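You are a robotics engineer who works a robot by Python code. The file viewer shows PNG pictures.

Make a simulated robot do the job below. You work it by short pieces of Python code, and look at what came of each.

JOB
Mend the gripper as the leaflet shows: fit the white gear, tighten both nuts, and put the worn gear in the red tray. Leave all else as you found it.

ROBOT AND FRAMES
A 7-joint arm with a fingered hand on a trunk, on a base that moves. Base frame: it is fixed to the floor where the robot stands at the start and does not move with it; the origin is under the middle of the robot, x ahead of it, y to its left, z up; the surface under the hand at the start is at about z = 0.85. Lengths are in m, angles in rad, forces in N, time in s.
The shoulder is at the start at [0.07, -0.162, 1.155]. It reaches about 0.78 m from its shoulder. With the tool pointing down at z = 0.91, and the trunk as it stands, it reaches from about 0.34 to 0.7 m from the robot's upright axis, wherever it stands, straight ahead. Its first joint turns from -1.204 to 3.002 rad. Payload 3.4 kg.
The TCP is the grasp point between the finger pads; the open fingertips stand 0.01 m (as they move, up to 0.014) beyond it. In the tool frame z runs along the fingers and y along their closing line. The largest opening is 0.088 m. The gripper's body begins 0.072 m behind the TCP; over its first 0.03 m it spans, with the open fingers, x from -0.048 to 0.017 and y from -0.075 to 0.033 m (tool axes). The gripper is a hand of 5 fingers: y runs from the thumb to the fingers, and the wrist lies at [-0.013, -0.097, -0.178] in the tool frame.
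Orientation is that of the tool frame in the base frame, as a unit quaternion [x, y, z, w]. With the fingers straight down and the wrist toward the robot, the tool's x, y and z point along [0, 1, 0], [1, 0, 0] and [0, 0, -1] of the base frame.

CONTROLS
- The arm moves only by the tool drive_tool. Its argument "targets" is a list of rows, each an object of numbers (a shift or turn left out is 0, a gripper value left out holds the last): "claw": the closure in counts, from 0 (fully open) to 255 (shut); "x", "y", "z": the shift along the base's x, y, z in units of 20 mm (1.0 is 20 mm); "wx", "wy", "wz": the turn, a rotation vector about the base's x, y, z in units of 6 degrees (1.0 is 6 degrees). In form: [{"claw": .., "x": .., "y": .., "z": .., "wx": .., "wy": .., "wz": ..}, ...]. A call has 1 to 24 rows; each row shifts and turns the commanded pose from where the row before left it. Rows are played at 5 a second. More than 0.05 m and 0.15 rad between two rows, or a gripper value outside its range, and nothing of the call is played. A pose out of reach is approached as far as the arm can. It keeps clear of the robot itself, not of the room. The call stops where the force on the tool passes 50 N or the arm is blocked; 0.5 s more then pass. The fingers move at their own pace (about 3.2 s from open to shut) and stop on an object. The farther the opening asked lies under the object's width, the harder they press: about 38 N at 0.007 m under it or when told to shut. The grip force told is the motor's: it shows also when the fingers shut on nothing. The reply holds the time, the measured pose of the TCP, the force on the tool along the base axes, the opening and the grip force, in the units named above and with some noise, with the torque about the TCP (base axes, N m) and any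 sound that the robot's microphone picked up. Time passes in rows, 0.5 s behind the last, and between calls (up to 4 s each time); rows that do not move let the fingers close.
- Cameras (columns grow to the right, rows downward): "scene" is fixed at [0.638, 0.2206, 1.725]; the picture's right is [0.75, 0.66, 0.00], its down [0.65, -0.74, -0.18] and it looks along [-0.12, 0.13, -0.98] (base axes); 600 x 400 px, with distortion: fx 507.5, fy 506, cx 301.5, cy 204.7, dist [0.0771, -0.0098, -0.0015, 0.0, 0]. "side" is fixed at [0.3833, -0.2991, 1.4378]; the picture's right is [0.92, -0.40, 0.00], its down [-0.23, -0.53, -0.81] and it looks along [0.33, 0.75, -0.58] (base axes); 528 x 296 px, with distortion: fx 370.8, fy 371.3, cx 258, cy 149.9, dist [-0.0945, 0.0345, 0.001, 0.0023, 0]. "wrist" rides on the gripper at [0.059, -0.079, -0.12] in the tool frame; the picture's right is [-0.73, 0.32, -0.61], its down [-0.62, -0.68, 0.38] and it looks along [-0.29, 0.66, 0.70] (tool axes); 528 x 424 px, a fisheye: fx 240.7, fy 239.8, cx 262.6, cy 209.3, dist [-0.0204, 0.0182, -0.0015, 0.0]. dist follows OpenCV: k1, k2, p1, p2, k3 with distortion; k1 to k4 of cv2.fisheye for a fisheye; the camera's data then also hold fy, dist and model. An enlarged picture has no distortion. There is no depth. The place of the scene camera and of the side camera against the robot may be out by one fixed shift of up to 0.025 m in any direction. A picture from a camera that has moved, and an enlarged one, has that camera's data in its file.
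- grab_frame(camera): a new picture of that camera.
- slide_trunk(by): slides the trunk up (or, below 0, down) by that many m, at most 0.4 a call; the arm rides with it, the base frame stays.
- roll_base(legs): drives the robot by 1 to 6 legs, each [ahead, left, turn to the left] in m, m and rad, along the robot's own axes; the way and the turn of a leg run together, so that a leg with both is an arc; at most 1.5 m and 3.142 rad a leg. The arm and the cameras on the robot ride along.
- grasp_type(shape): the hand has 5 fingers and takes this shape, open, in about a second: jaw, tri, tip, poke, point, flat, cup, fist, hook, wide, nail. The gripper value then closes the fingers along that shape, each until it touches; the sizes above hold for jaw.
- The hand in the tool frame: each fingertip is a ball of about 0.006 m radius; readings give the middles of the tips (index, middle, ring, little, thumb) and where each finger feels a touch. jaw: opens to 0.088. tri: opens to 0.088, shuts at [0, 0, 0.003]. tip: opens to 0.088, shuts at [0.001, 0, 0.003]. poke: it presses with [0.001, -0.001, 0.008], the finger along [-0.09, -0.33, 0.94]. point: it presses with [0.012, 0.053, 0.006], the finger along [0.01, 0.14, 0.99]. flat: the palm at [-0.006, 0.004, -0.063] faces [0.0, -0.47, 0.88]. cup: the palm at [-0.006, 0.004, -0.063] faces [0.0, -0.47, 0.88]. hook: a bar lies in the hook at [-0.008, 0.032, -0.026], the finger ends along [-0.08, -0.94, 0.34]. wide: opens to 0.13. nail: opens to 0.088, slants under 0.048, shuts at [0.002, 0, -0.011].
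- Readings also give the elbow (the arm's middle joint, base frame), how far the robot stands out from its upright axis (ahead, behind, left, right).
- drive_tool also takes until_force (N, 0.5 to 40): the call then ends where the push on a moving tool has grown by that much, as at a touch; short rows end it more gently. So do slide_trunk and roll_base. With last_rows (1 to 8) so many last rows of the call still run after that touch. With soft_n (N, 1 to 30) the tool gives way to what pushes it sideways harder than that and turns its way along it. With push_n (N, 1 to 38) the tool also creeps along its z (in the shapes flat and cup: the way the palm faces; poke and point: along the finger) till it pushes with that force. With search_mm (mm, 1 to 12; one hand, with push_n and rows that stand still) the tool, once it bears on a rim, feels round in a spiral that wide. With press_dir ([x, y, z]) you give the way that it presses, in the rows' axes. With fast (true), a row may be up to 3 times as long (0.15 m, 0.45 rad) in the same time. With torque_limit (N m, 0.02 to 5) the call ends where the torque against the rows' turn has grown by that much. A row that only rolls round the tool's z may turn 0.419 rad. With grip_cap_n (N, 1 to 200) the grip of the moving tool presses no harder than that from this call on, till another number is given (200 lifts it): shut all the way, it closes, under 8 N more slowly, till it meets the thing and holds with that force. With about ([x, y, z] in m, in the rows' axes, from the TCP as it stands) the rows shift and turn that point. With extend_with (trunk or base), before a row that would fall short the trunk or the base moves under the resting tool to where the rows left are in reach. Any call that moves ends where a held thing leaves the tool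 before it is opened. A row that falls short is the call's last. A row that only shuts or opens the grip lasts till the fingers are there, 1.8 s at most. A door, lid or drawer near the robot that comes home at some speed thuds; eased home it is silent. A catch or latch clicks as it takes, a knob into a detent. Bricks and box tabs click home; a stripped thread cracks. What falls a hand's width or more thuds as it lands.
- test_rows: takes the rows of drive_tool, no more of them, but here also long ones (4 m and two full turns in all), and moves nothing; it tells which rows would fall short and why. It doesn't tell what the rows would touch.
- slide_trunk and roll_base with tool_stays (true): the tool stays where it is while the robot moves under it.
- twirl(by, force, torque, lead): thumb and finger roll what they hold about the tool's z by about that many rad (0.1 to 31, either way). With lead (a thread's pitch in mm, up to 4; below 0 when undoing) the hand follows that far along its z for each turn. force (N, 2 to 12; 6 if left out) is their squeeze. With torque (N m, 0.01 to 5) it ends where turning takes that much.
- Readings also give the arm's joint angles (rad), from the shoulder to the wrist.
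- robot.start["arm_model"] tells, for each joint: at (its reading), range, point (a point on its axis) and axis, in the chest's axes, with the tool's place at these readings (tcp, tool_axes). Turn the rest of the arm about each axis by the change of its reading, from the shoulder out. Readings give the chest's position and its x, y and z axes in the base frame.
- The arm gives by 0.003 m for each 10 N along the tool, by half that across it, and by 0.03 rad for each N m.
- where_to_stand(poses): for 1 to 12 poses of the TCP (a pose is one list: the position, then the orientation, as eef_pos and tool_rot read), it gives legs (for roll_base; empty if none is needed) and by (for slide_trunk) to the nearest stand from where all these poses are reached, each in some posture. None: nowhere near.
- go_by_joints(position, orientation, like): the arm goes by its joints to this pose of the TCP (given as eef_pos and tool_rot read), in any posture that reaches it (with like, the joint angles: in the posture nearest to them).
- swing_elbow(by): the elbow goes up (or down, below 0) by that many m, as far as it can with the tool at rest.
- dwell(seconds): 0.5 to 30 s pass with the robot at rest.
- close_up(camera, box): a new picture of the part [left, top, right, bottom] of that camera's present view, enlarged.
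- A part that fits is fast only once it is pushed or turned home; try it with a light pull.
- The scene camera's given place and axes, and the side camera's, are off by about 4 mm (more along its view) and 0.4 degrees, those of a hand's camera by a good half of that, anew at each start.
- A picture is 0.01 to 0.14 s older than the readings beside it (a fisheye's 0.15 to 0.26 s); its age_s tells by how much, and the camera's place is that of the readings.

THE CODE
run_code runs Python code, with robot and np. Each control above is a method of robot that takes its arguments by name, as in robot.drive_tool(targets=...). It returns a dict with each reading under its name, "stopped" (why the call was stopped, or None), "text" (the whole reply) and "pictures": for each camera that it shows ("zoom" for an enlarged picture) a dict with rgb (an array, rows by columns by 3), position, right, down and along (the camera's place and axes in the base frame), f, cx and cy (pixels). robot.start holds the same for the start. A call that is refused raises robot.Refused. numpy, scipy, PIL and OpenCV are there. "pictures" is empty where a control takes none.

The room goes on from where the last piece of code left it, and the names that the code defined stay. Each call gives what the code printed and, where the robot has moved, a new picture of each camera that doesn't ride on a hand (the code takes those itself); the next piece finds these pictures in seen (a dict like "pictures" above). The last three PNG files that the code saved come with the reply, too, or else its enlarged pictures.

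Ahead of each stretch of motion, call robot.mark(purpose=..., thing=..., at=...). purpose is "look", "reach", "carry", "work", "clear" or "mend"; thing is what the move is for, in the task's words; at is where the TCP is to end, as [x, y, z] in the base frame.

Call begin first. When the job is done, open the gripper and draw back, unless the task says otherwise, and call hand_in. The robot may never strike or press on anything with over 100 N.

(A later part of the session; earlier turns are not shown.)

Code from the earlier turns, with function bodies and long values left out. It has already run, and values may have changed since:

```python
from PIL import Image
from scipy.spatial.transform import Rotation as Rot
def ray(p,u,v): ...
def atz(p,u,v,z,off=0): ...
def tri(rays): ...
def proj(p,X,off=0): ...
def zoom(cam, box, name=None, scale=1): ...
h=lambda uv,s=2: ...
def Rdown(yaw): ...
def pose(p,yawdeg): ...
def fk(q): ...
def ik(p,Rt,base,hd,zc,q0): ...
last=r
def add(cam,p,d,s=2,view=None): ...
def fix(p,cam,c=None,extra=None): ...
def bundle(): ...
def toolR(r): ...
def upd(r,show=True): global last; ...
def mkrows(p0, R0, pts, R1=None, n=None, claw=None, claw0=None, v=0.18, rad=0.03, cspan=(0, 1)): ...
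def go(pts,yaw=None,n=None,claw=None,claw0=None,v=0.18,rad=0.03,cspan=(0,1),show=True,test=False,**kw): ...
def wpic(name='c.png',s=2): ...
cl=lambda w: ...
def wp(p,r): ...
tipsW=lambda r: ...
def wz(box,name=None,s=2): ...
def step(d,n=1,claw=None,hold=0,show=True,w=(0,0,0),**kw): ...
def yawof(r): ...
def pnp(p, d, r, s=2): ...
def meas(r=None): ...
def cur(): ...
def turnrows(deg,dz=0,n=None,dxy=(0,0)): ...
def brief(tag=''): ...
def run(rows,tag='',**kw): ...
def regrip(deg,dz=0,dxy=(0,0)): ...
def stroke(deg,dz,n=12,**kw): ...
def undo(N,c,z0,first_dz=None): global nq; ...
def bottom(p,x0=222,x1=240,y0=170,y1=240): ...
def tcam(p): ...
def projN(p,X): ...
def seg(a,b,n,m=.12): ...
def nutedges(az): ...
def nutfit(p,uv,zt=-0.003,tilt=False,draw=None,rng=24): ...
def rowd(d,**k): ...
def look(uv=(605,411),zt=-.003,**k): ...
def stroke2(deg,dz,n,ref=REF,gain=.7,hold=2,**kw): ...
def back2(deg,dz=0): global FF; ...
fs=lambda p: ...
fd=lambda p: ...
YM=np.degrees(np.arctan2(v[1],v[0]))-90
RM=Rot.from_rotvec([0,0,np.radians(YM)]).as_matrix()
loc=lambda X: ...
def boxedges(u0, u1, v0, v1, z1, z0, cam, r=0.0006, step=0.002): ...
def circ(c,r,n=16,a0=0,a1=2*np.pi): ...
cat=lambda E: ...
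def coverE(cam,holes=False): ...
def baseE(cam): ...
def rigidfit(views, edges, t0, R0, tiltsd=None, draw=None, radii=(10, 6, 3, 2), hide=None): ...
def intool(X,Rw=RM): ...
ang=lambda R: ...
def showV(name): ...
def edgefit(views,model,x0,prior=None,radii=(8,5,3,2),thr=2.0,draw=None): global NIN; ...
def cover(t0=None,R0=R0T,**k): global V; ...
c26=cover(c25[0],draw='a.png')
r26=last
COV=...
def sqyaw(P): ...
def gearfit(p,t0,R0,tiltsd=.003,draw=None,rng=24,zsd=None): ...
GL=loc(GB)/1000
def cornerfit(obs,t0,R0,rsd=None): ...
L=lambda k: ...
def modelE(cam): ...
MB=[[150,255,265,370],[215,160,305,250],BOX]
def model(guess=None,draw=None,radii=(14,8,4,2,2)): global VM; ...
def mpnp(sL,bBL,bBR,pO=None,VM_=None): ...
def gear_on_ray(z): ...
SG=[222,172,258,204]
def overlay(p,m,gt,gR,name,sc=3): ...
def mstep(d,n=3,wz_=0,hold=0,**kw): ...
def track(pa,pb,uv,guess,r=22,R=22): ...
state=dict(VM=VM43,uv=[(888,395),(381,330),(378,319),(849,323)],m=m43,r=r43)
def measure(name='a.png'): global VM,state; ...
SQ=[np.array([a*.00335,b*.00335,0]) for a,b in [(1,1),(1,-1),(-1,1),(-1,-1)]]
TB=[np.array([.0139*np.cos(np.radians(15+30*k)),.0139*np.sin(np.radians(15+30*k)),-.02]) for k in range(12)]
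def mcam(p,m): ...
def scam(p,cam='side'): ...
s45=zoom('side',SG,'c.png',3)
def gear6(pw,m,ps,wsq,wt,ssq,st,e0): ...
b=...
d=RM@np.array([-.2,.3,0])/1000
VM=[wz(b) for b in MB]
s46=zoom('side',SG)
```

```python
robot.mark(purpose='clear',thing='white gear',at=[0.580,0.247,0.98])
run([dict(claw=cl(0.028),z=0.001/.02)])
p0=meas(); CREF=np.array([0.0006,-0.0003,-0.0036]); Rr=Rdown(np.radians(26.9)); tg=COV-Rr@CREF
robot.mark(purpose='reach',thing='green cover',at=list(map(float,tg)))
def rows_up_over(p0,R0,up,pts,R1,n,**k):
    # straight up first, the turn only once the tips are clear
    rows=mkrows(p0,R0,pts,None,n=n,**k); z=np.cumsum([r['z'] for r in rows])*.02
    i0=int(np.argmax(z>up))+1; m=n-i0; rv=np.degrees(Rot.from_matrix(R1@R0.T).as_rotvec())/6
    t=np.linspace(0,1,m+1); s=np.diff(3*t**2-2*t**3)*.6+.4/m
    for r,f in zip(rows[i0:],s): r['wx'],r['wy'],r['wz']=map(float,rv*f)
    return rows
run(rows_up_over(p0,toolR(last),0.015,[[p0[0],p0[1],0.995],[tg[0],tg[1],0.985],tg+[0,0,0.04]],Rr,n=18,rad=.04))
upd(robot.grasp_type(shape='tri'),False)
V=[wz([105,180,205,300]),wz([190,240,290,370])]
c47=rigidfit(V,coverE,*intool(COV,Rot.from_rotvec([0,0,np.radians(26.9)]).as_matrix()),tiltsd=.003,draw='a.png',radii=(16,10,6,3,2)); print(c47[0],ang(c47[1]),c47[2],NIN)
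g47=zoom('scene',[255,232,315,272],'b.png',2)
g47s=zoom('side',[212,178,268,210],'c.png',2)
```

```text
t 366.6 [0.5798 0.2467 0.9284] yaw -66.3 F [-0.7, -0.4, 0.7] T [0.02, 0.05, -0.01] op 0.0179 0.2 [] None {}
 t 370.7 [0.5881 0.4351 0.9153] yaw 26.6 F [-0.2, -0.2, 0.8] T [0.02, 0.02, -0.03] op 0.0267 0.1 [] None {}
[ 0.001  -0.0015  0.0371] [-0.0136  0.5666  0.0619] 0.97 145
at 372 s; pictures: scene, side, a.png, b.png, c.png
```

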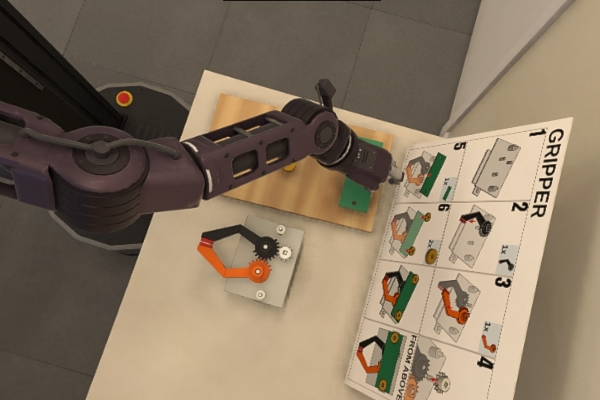

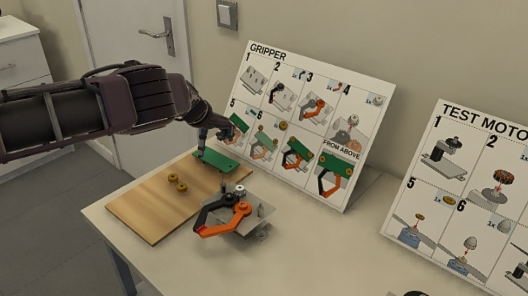

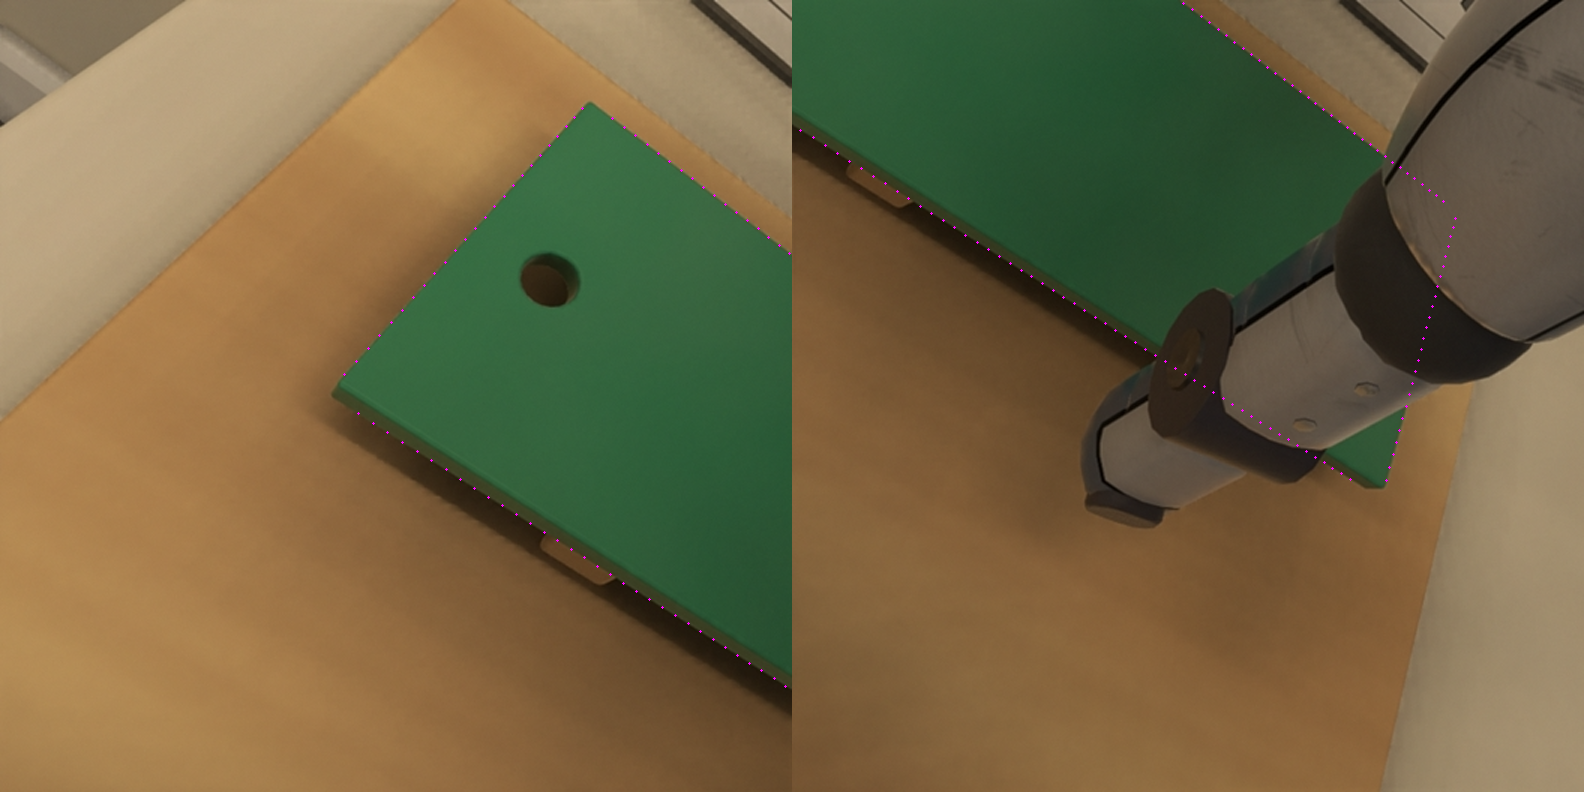

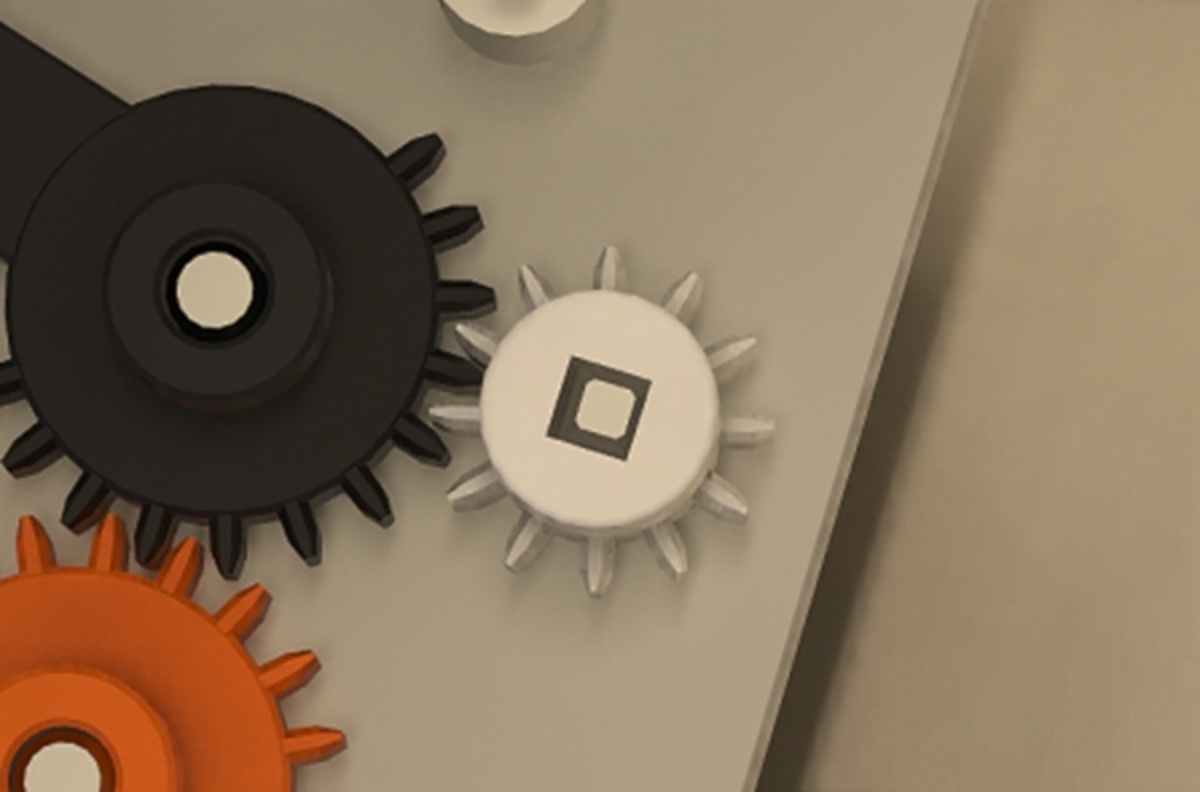

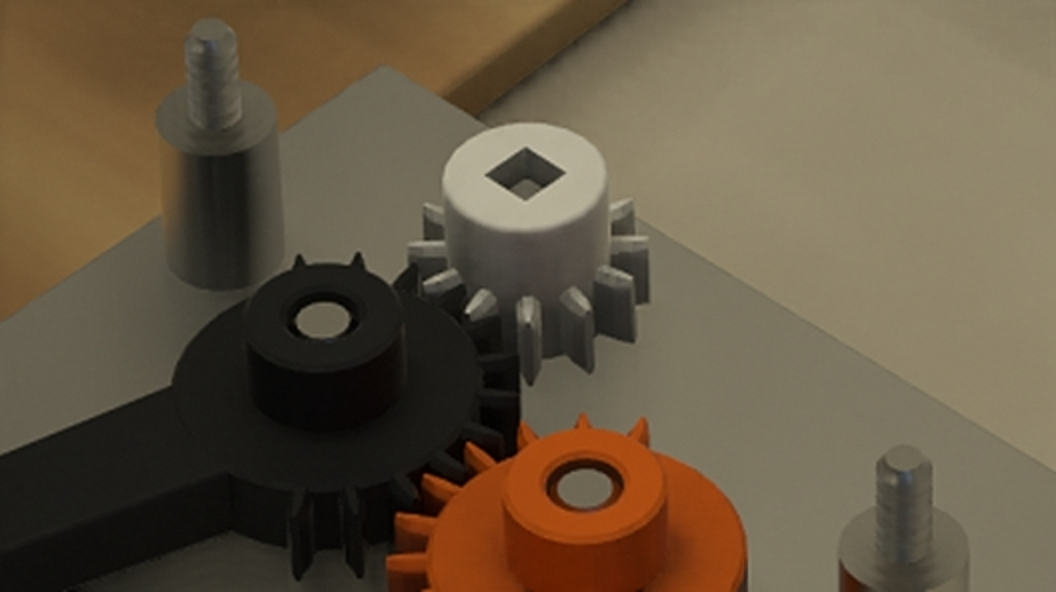

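```python
d=toolR(last)@(c47[0]-CREF)
go([meas()+d],26.7,n=8,claw=cl(0.063),claw0=cl(0.085),cspan=(0,.6),show=False); brief()
c48=cover(tiltsd=.005,draw='a.png',radii=(16,10,6,3,2))
```

```text
t 373.6 [0.5867 0.4354 0.8751] yaw 26.9 F [0.1, -0.2, 0.2] T [-0.02, 0.0, 0.04] op 0.0643 0.1 [] None {}
cover [ 1.1309  0.6486 -3.5588] [-0.0119  0.4727  0.16  ] 0.9 129
at 374 s; pictures: scene, side, a.png
```

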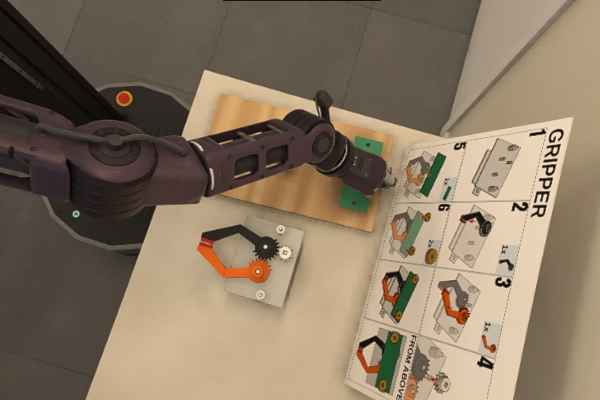

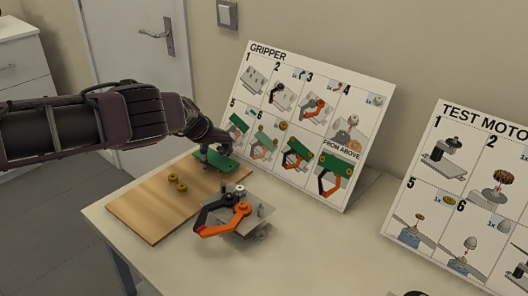

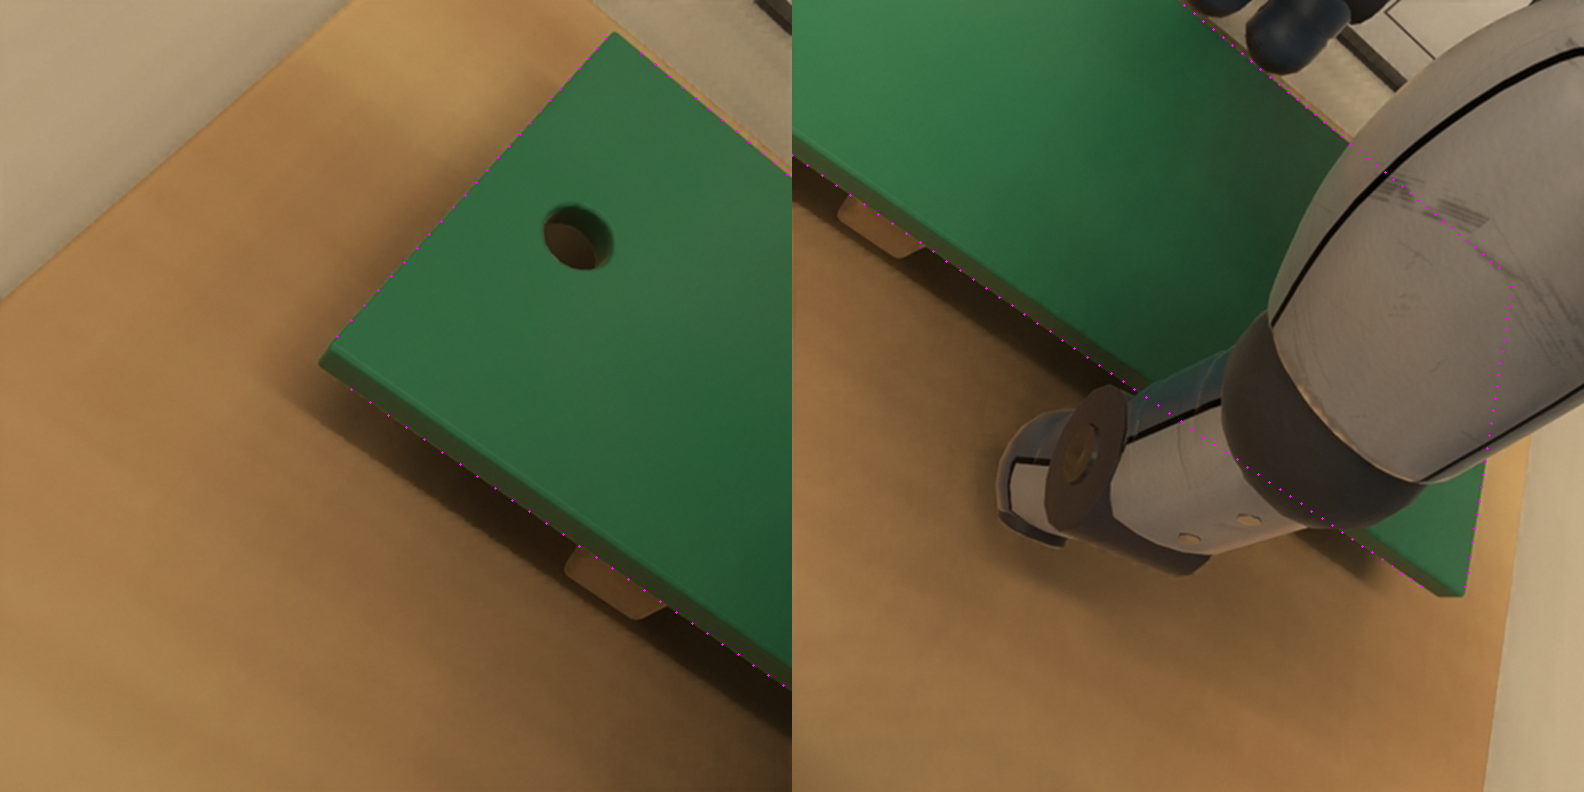

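```python
run([dict(claw=cl(0.038))]+[dict(x=0.)]*2,grip_cap_n=12)
c49=cover(c48[0])
assert NIN>100 and 0.042<last['opening']<0.048 and c49[0][2]<-0.0028
Rt=Rdown(np.radians(YM-ang(c49[1])[2])); tg=meas(r26)+toolR(r26)@c26[0]-Rt@c49[0]
robot.mark(purpose='carry',thing='green cover',at=list(map(float,tg)))
p0=meas()
go([[p0[0],p0[1],0.985],[tg[0],tg[1],0.985],tg+[0,0,0.0205]],Rt,v=0.14,rad=0.04,show=False); brief()
c50=cover(c49[0],c49[1],draw='d1.png'); V50=V; r50=last
SCL=[258,214,304,244]; SCR=[238,280,284,310]; SDC=[225,172,285,214]
def coverviews():
    global kL,kR,kS
    kL=zoom('scene',SCL,'a.png',2); kR=zoom('scene',SCR,'b.png',2); kS=zoom('side',SDC,'c.png',2)
coverviews()
```

```text
t 375.1 [0.5869 0.4352 0.8751] yaw 26.8 F [0.0, -0.05, -0.09] T [0.0, -0.02, -0.01] op 0.0435 12.2 [[0.0078, 0.0235, 0.0039], [-0.0067, 0.0242, 0.0031], [-0.0001, -0.0251, 0.0029]] None {}
cover [ 1.1149 -0.6491 -4.0638] [0.0271 0.9003 0.352 ] 0.97 140
 t 379.0 [0.5741 0.2195 0.9548] yaw 24.3 F [0.0, -0.3, -0.3] T [-0.02, 0.05, 0.01] op 0.0435 12.2 [[0.0086, 0.0245, 0.0037], [-0.0064, 0.0234, 0.0036], [0.0003, -0.0257, 0.0032]] None {}
cover [ 1.616  -0.5582 -3.8114] [-0.5977  0.6622 -0.4427] 0.94 135
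at 379 s; pictures: scene, side, a.png, b.png, c.png
```

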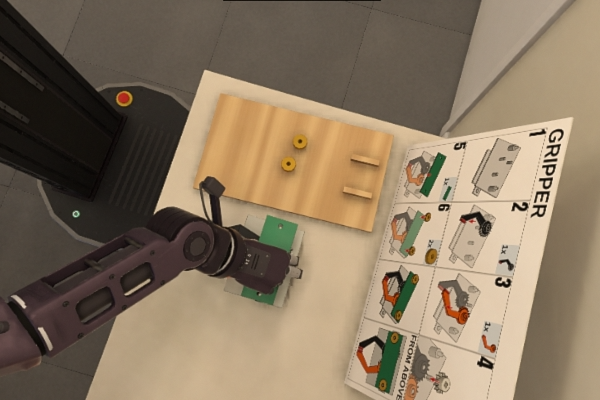

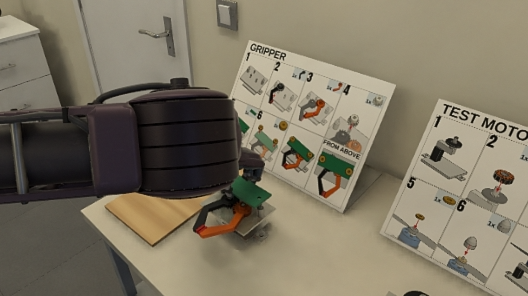

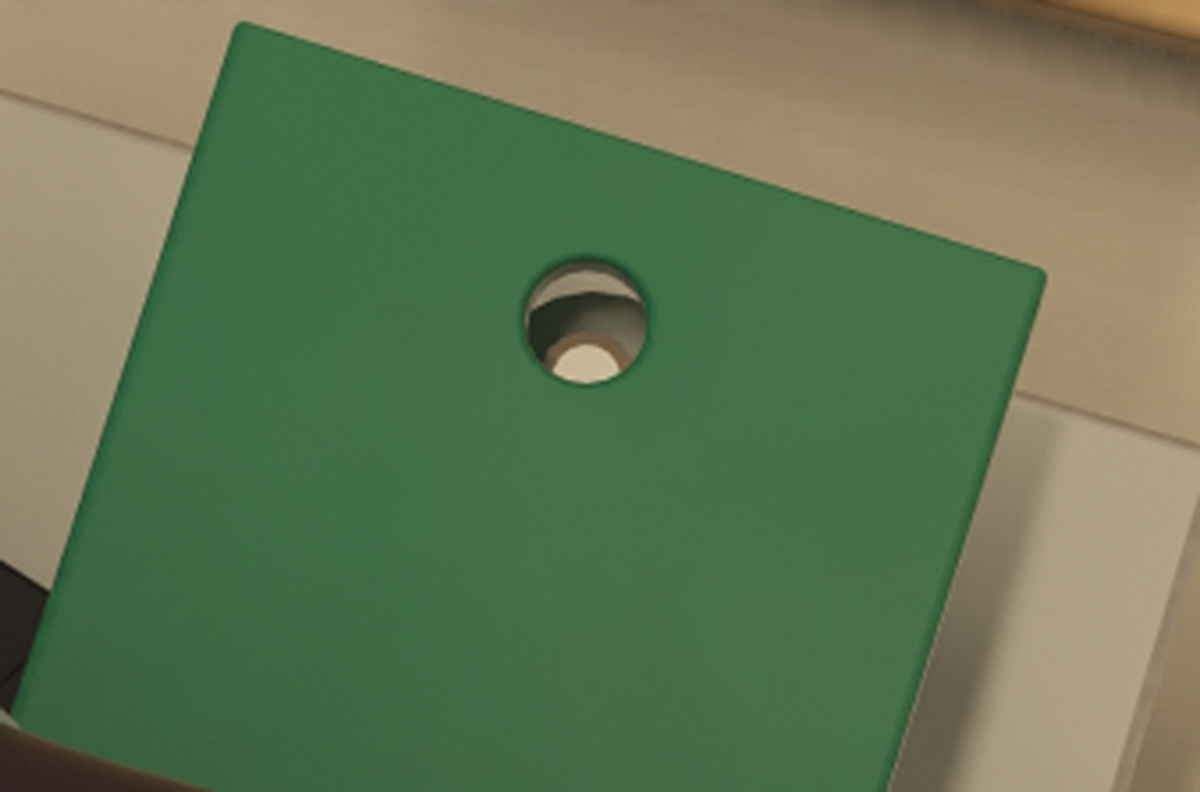

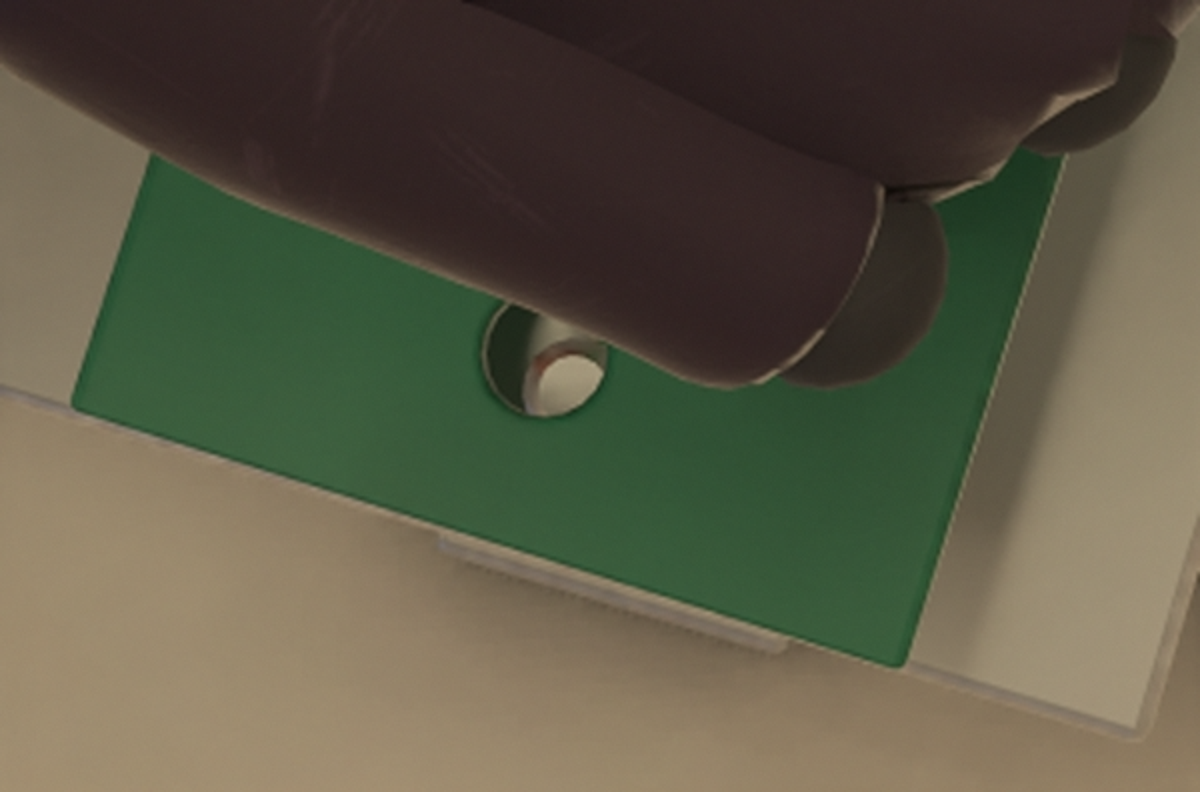

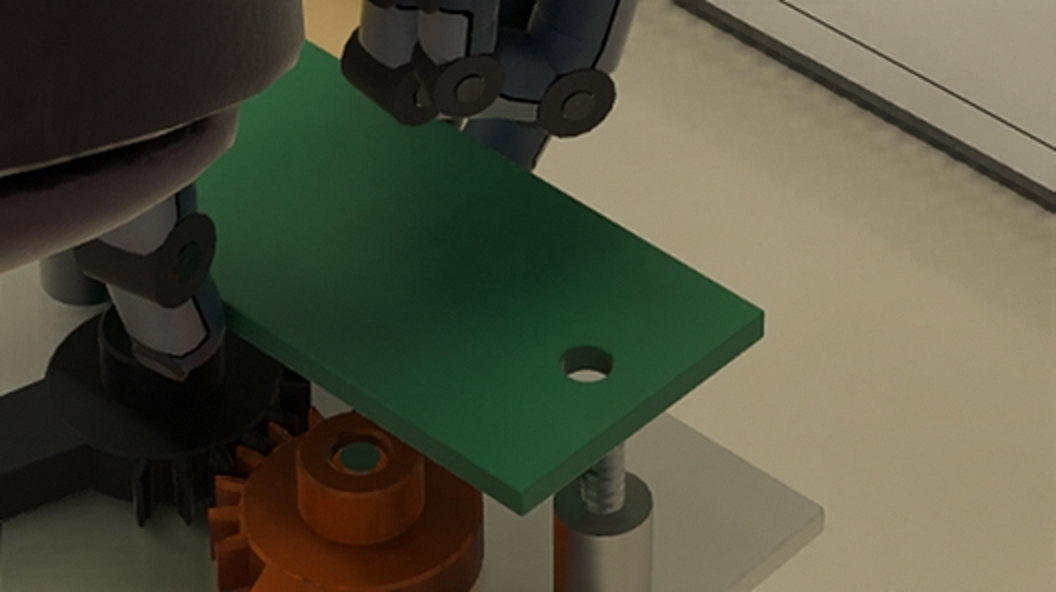

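```python
def coverM(t0,R0,draw='d1.png',radii=(6,3,2)):
    qs=[scam(kL,'scene'),scam(kR,'scene'),scam(kS)]
    ED={}
    for q in qs:
        cam=R0.T@(q['position']-t0)
        E=boxedges(-.025,.025,-.0638,.0638,0,-.005,cam,step=.0015)
        if q is not qs[2]: E+=[circ([0,s*.0531,-.0005],.00352,24) for s in(-1,1)]
        ED[id(q)]=cat(E)
    def model(x,cam):
        X,D=ED[id(cam)]; Rm=R0@Rot.from_rotvec(x[3:]).as_matrix(); return x[:3]+X@Rm.T,D@Rm.T
    x,s=edgefit(qs,model,np.r_[t0,0,0,0],radii=radii,draw=draw,thr=3)
    t,Rm=x[:3],R0@Rot.from_rotvec(x[3:]).as_matrix()
    eL=(t+Rm@[0,.0531,-.005]-L('sL'))*1000; eR=(t+Rm@[0,-.0531,-.005]-L('sR'))*1000; a=np.degrees(Rot.from_matrix(Rm).as_rotvec())
    print('cover',t*1000,a,round(s,2),NIN,'hole-stud L',eL,'R',eR); return t,Rm,eL,eR,a
a_,b_=.0248,.0636
t,Rm=cornerfit([(scam(kL,'scene'),(-a_,b_,0),(238,19)),(scam(kL,'scene'),(a_,b_,0),(1048,270)),(scam(kL,'scene'),(0,.0531,0),(586,321)),(scam(kR,'scene'),(-a_,-b_,0),(70,408)),(scam(kR,'scene'),(a_,-b_,0),(904,669)),(scam(kR,'scene'),(0,-.0531,0),(544,355)),(scam(kS),(a_,-b_,0),(765,312)),(scam(kS),(-a_,-b_,0),(522,493)),(scam(kS),(0,-.0531,0),(586,363))],np.array([0,0,.02]),np.eye(3))
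print(t*1000,np.degrees(Rot.from_matrix(Rm).as_rotvec()))
K=coverM(t,Rm,'a.png')
```

```text
res [-0.3  0.5 -0.8  1.3  0.5 -2.1  1.5 -1.6 -1.4 -0.7 -0.1  1.4  0.7  0.1
  0.4 -0.4  2.2  0. ]
[-0.511   1.5549 23.0844] [ 1.6828  0.8905 -0.8064]
cover [-0.7518  1.6052 21.2291] [-0.3247  1.0062 -0.7699] 0.79 236 hole-stud L [-0.2193  1.5553  7.6414] R [-1.4247  1.5475  7.731 ]
at 379 s; pictures: a.png
```

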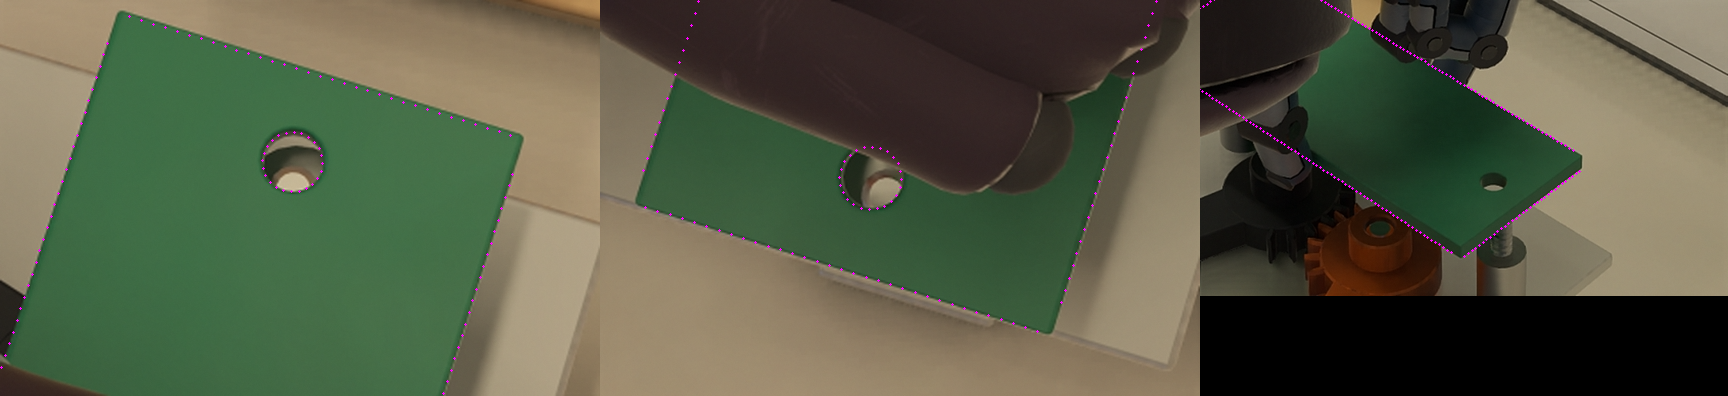

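```python
def coverM(t0,R0,draw='d1.png',radii=(6,3,2),tilt=None):
    qs=[scam(kL,'scene'),scam(kR,'scene'),scam(kS)]
    ED={}
    for q in qs:
        cam=R0.T@(q['position']-t0)
        E=boxedges(-.025,.025,-.064,.064,0,-.005,cam,step=.0015)
        if q is not qs[2]: E+=[circ([0,s*.0531,-.0005],.00352,24) for s in(-1,1)]
        ED[id(q)]=cat(E)
    def model(x,cam):
        X,D=ED[id(cam)]; Rm=R0@Rot.from_rotvec(x[3:]).as_matrix(); return x[:3]+X@Rm.T,D@Rm.T
    x,s=edgefit(qs,model,np.r_[t0,0,0,0],radii=radii,draw=draw,thr=3,prior=lambda x:np.repeat(x[3:5]/.01*.1,25))
    t,Rm=x[:3],R0@Rot.from_rotvec(x[3:]).as_matrix()
    eL=(t+Rm@[0,.0531,-.005]-L('sL'))*1000; eR=(t+Rm@[0,-.0531,-.005]-L('sR'))*1000; a=np.degrees(Rot.from_matrix(Rm).as_rotvec())
    print('cover',t*1000,a,round(s,2),NIN,'hole-stud L',eL,'R',eR); return t,Rm,eL,eR,a
def cstep(K,dz,n=4,roll=0,**kw):
    e=(K[2]+K[3])/2; yaw=np.degrees((K[2][0]-K[3][0])/106.2)
    d=np.array([-e[0],-e[1],dz])/1000; D=RM@d; w=RM@np.array([0,roll,yaw])/6
    t=np.linspace(0,1,n+1); s=np.diff(3*t**2-2*t**3)
    run([rowd(D*k,wx=float(w[0]*k),wy=float(w[1]*k),wz=float(w[2]*k)) for k in s]+[dict(x=0.)]*2,**kw)
    global cW
    cW=cover(c50[0],c50[1]); coverviews()
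    Rw=RM.T@toolR(last)@cW[1]
    return coverM(K[0]+d,Rw,'c.png',radii=(12,6,3,2))
K=cstep(K,-6.0,roll=-0.5)
```

```text
t 380.5 [0.5757 0.2191 0.9488] yaw 24.7 F [0.07, 0.04, -0.83] T [0.01, 0.0, 0.05] op 0.0435 11.7 [[0.008, 0.0247, 0.0048], [-0.0066, 0.0238, 0.0033], [0.0012, -0.0264, 0.003]] None {}
cover [ 1.6174 -0.5967 -3.8544] [-0.5578  0.6788 -0.4243] 0.9 128
cover [ 0.2492 -0.5836 14.7738] [-0.6707  0.0959 -0.2691] 0.9 294 hole-stud L [ 0.3994 -0.6629  0.8709] R [ 0.1177 -0.6735  1.5898]
at 381 s; pictures: scene, side, a.png, b.png, c.png
```

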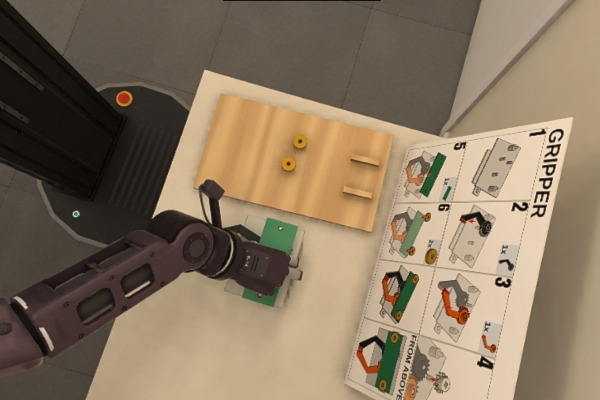

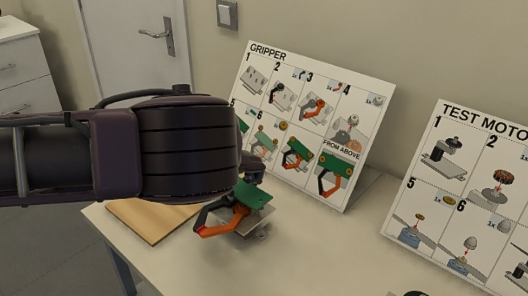

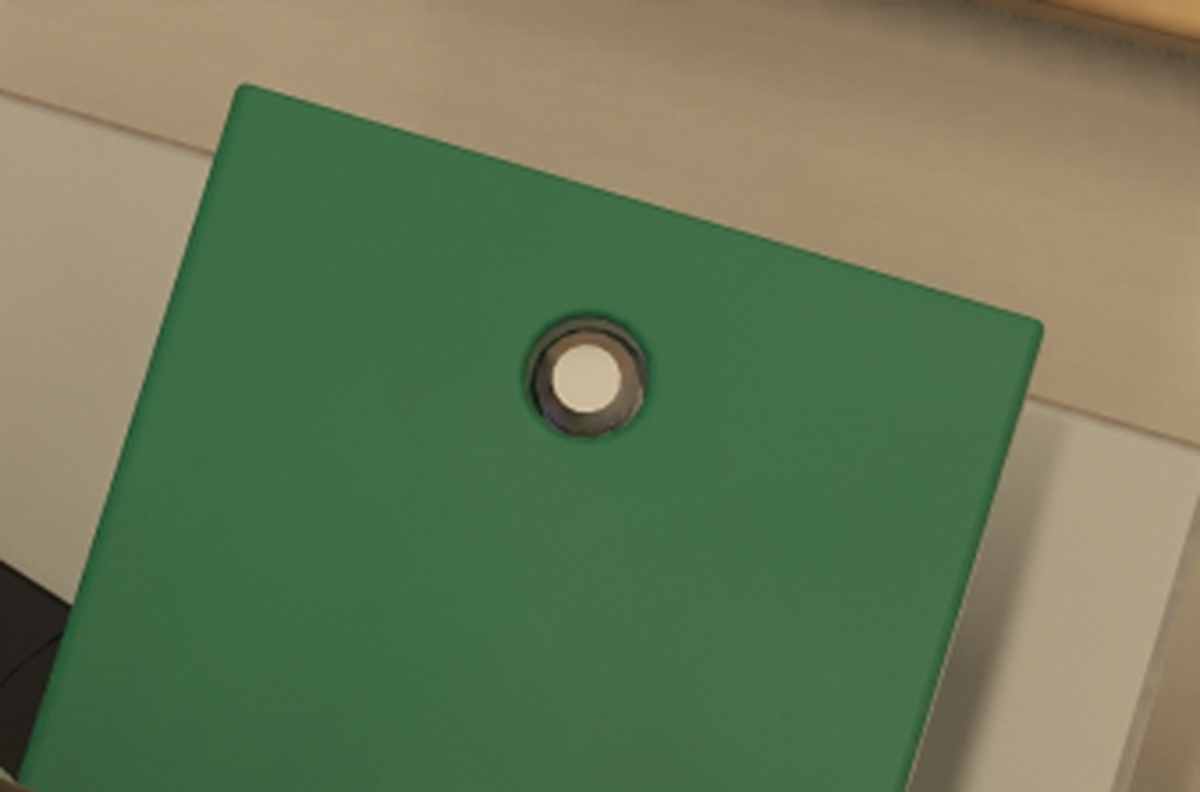

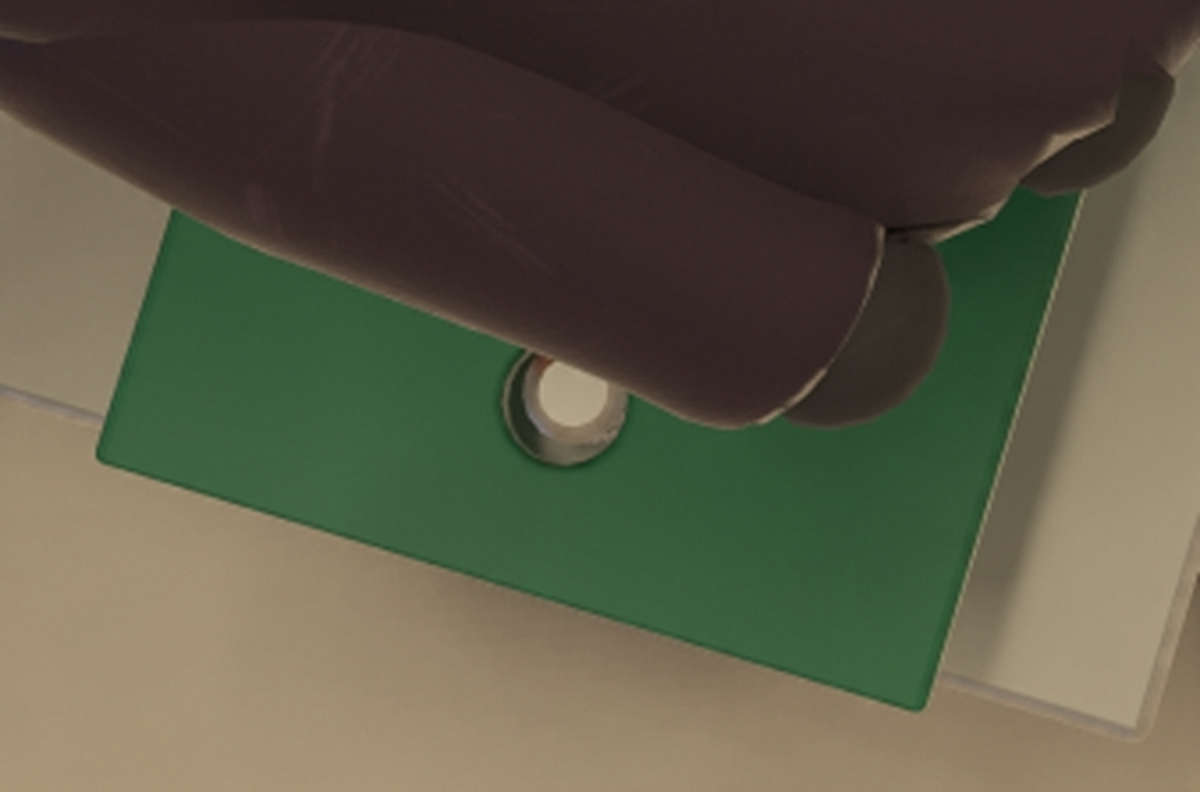

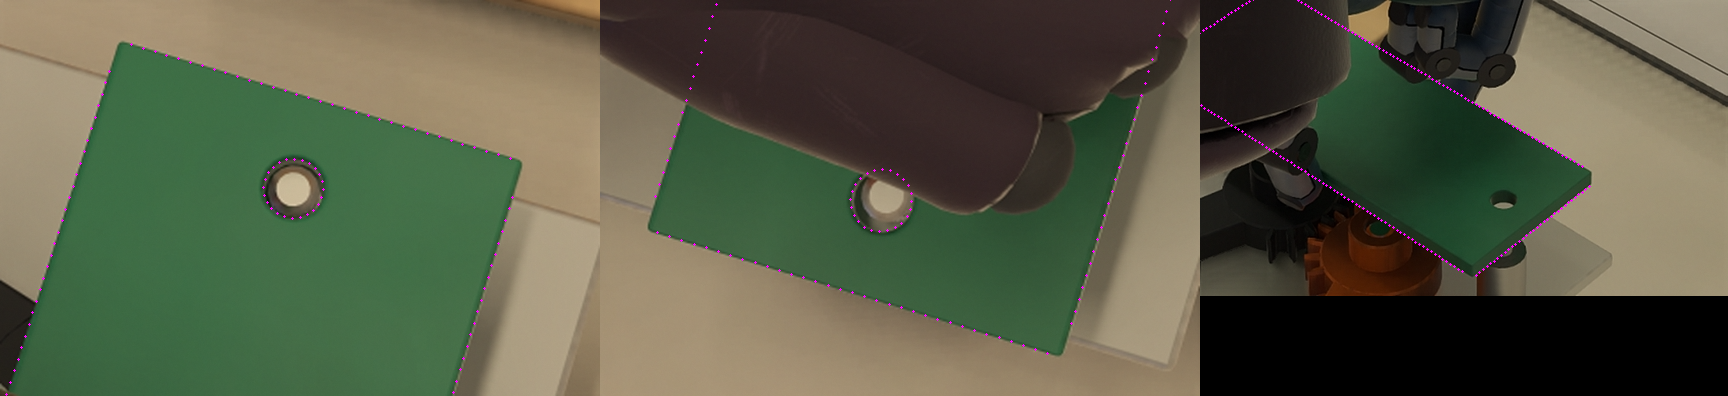

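```python
K=cstep(K,-6.5,n=5,until_force=3.5)
if not last['stopped'] and NIN>200 and abs(K[4][0])<2 and K[0][2]<0.0095 and np.linalg.norm(last['mean force'])<2:
    e=(K[2]+K[3])/2; d=RM@np.array([-e[0],-e[1],0])/1000*.6
    run([rowd(d+[0,0,-.0015])]+[rowd([0,0,-.0015])]*3+[rowd([0,0,-.001])]*4+[dict(x=0.)]*2,until_force=3.5)
    cW=cover(c50[0],c50[1]); coverviews(); K=coverM(np.zeros(3),np.eye(3),'d1.png',radii=(12,6,3,2)); kS=zoom('side',SDC,'c.png',2)
```

```text
t 382.1 [0.5765 0.2202 0.9415] yaw 24.7 F [0.17, -0.15, -1.01] T [-0.02, -0.05, 0.01] op 0.0435 11.8 [[0.0078, 0.024, 0.0044], [-0.0067, 0.0235, 0.0042], [-0.0006, -0.0269, 0.003]] None {}
cover [ 1.5064 -0.6785 -3.9011] [-0.4642  0.7464 -0.2856] 0.89 127
cover [0.7228 0.2388 7.7146] [-0.6052  0.0965 -0.0787] 0.82 268 hole-stud L [ 0.6965  0.1665 -6.1274] R [ 0.7678  0.1534 -5.5303]
 t 384.6 [0.5749 0.2196 0.9334] yaw 24.7 F [0.22, 0.8, 2.76] T [0.0, 0.02, 0.01] op 0.0435 12.1 [[0.0066, 0.0244, 0.0029], [-0.0075, 0.0242, 0.0027], [-0.0005, -0.0258, 0.0026]] stopped in row 10: the force on the tool changed by as much as was asked; the commanded pose now lies on the row's line, as far along as the tool got {}
cover [ 1.1213 -0.7353 -4.2711] [-0.0958  0.4054 -0.3409] 0.92 131
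cover [ 0.0913 -0.6896  0.3714] [-0.1896 -0.0861 -0.1679] 0.79 255 hole-stud L [  0.1643  -0.7232 -13.0856] R [  0.069   -0.7412 -13.2591]
at 385 s; pictures: scene, side, b.png, d1.png, c.png
```

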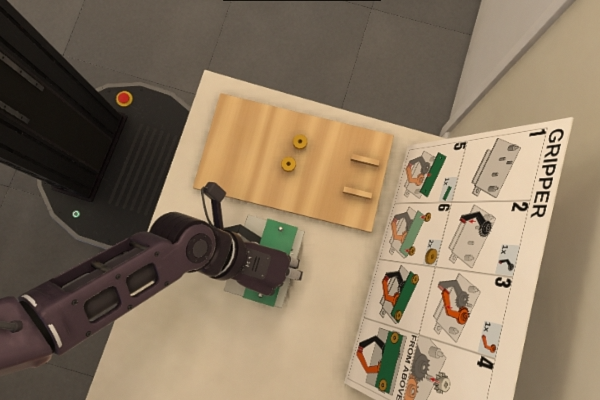

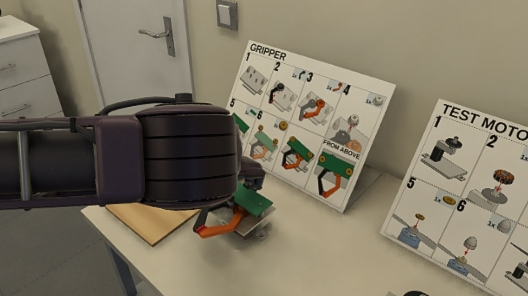

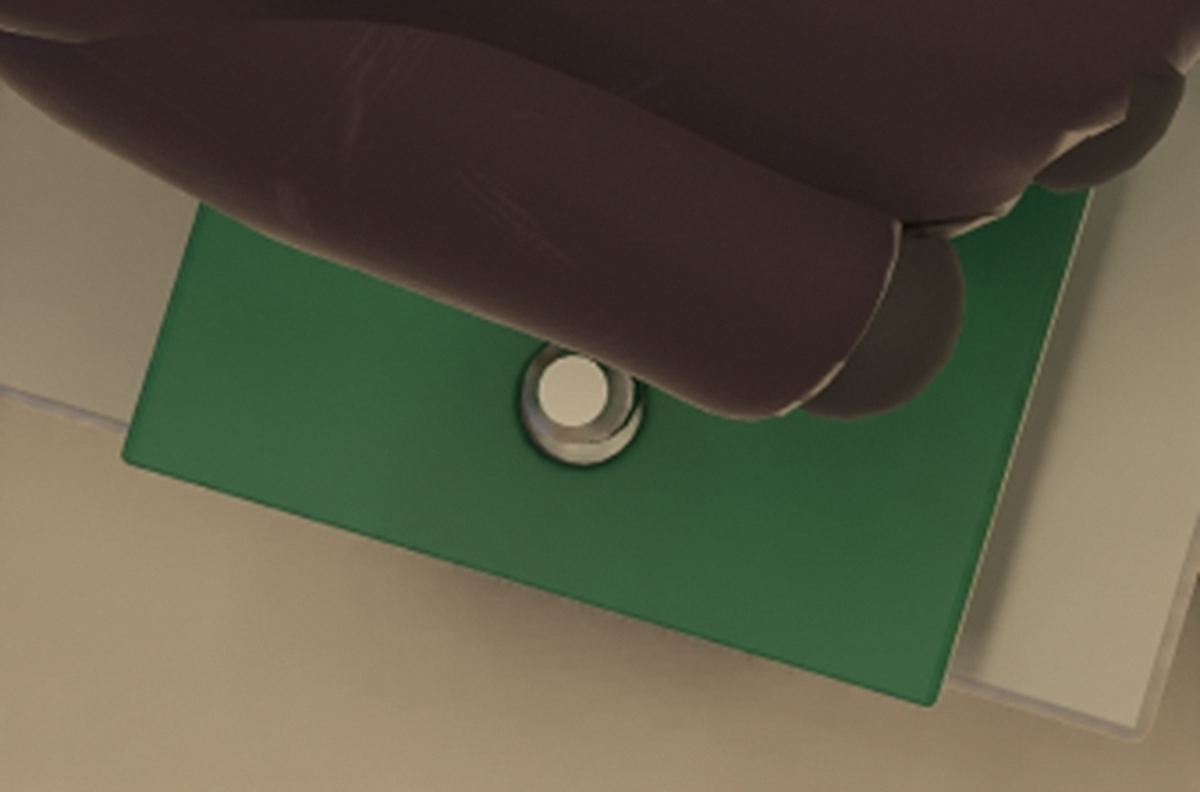

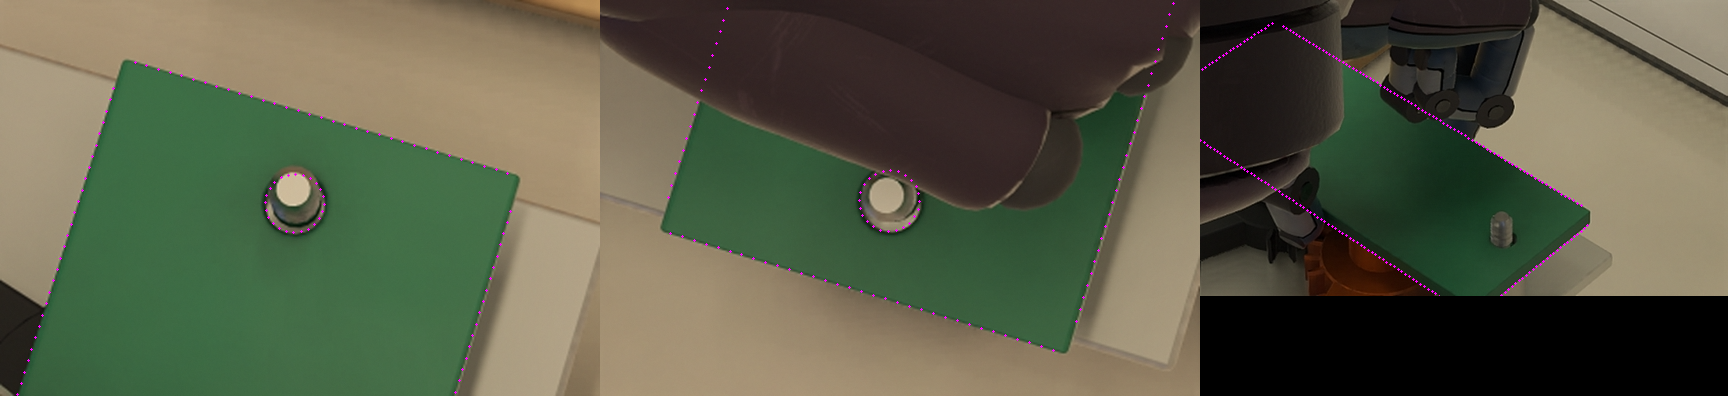

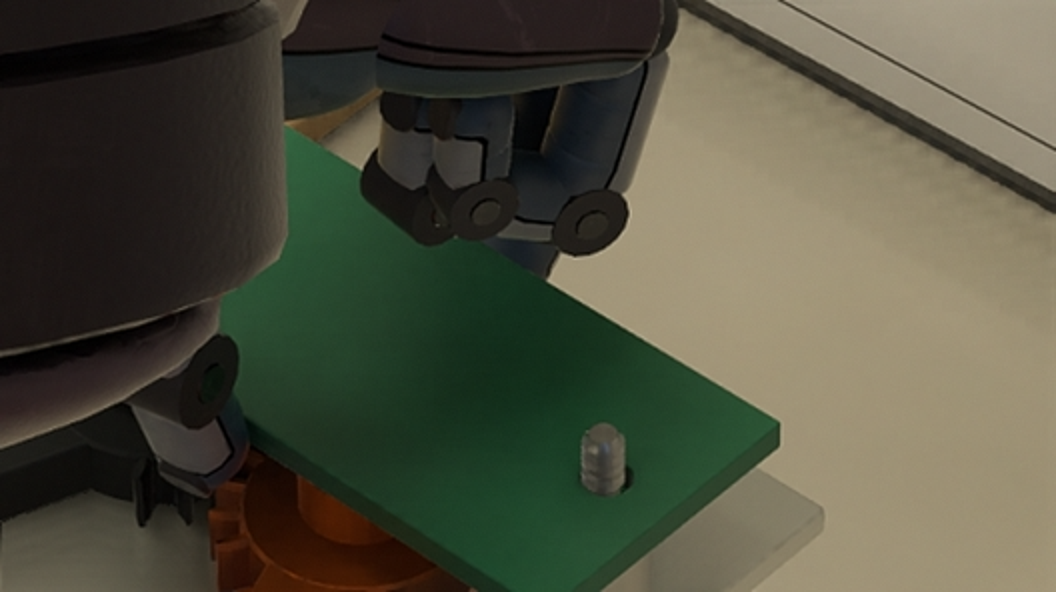

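```python
robot.mark(purpose='clear',thing='green cover',at=[0.575,0.2196,0.98])
run([dict(claw=cl(0.064))])
NUTL=np.array([0.4797,0.3683,0.8749]); REF=np.array([-0.0005,-0.0001,-0.0035])
Rn=Rdown(np.radians(17.8)); tg=NUTL-Rn@REF; p0=meas()
robot.mark(purpose='reach',thing='left nut',at=list(map(float,tg)))
run(rows_up_over(p0,toolR(last),0.015,[[p0[0],p0[1],0.995],[tg[0],tg[1],0.985],tg+[0,0,0.04]],Rn,n=15,rad=.035))
upd(robot.grasp_type(shape='tip'),False)
def nutlook(X,box=[165,225,265,325],**k):
    p=wz(box); t=intool(X)[0]; n=nutfit(p,proj(tcam(p),t)*2+.5,t[2],**k); print('nut',n,t); return n
n51=nutlook(NUTL,draw='a.png')
coverviews(); K=coverM(np.zeros(3),np.eye(3),'c.png',radii=(12,6,3,2)); n51=nutlook(NUTL,draw='a.png')
cS2=zoom('side',[200,172,280,220],'b.png',2)
```

```text
t 385.9 [0.5755 0.219  0.9336] yaw 24.7 F [-0.08, -0.11, 0.19] T [0.03, 0.01, 0.0] op 0.0637 0.0 [] None {}
 t 389.3 [0.4798 0.3689 0.9105] yaw 17.8 F [0.0, -0.6, -0.5] T [0.0, 0.03, -0.02] op 0.0637 0.2 [] None {}
nut (array([-0.0003, -0.0003,  0.0349]), array([15.0453]), 0.84) [-0.0005 -0.0004  0.036 ]
cover [-0.0788 -0.6333  0.3278] [-0.1371  0.0672 -0.2492] 0.81 318 hole-stud L [  0.0558  -0.6625 -13.0808] R [ -0.1897  -0.6802 -13.3511]
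nut (array([-0.0003, -0.0003,  0.0349]), array([15.2261]), 0.84) [-0.0005 -0.0004  0.036 ]
at 390 s; pictures: scene, side, c.png, a.png, b.png
```

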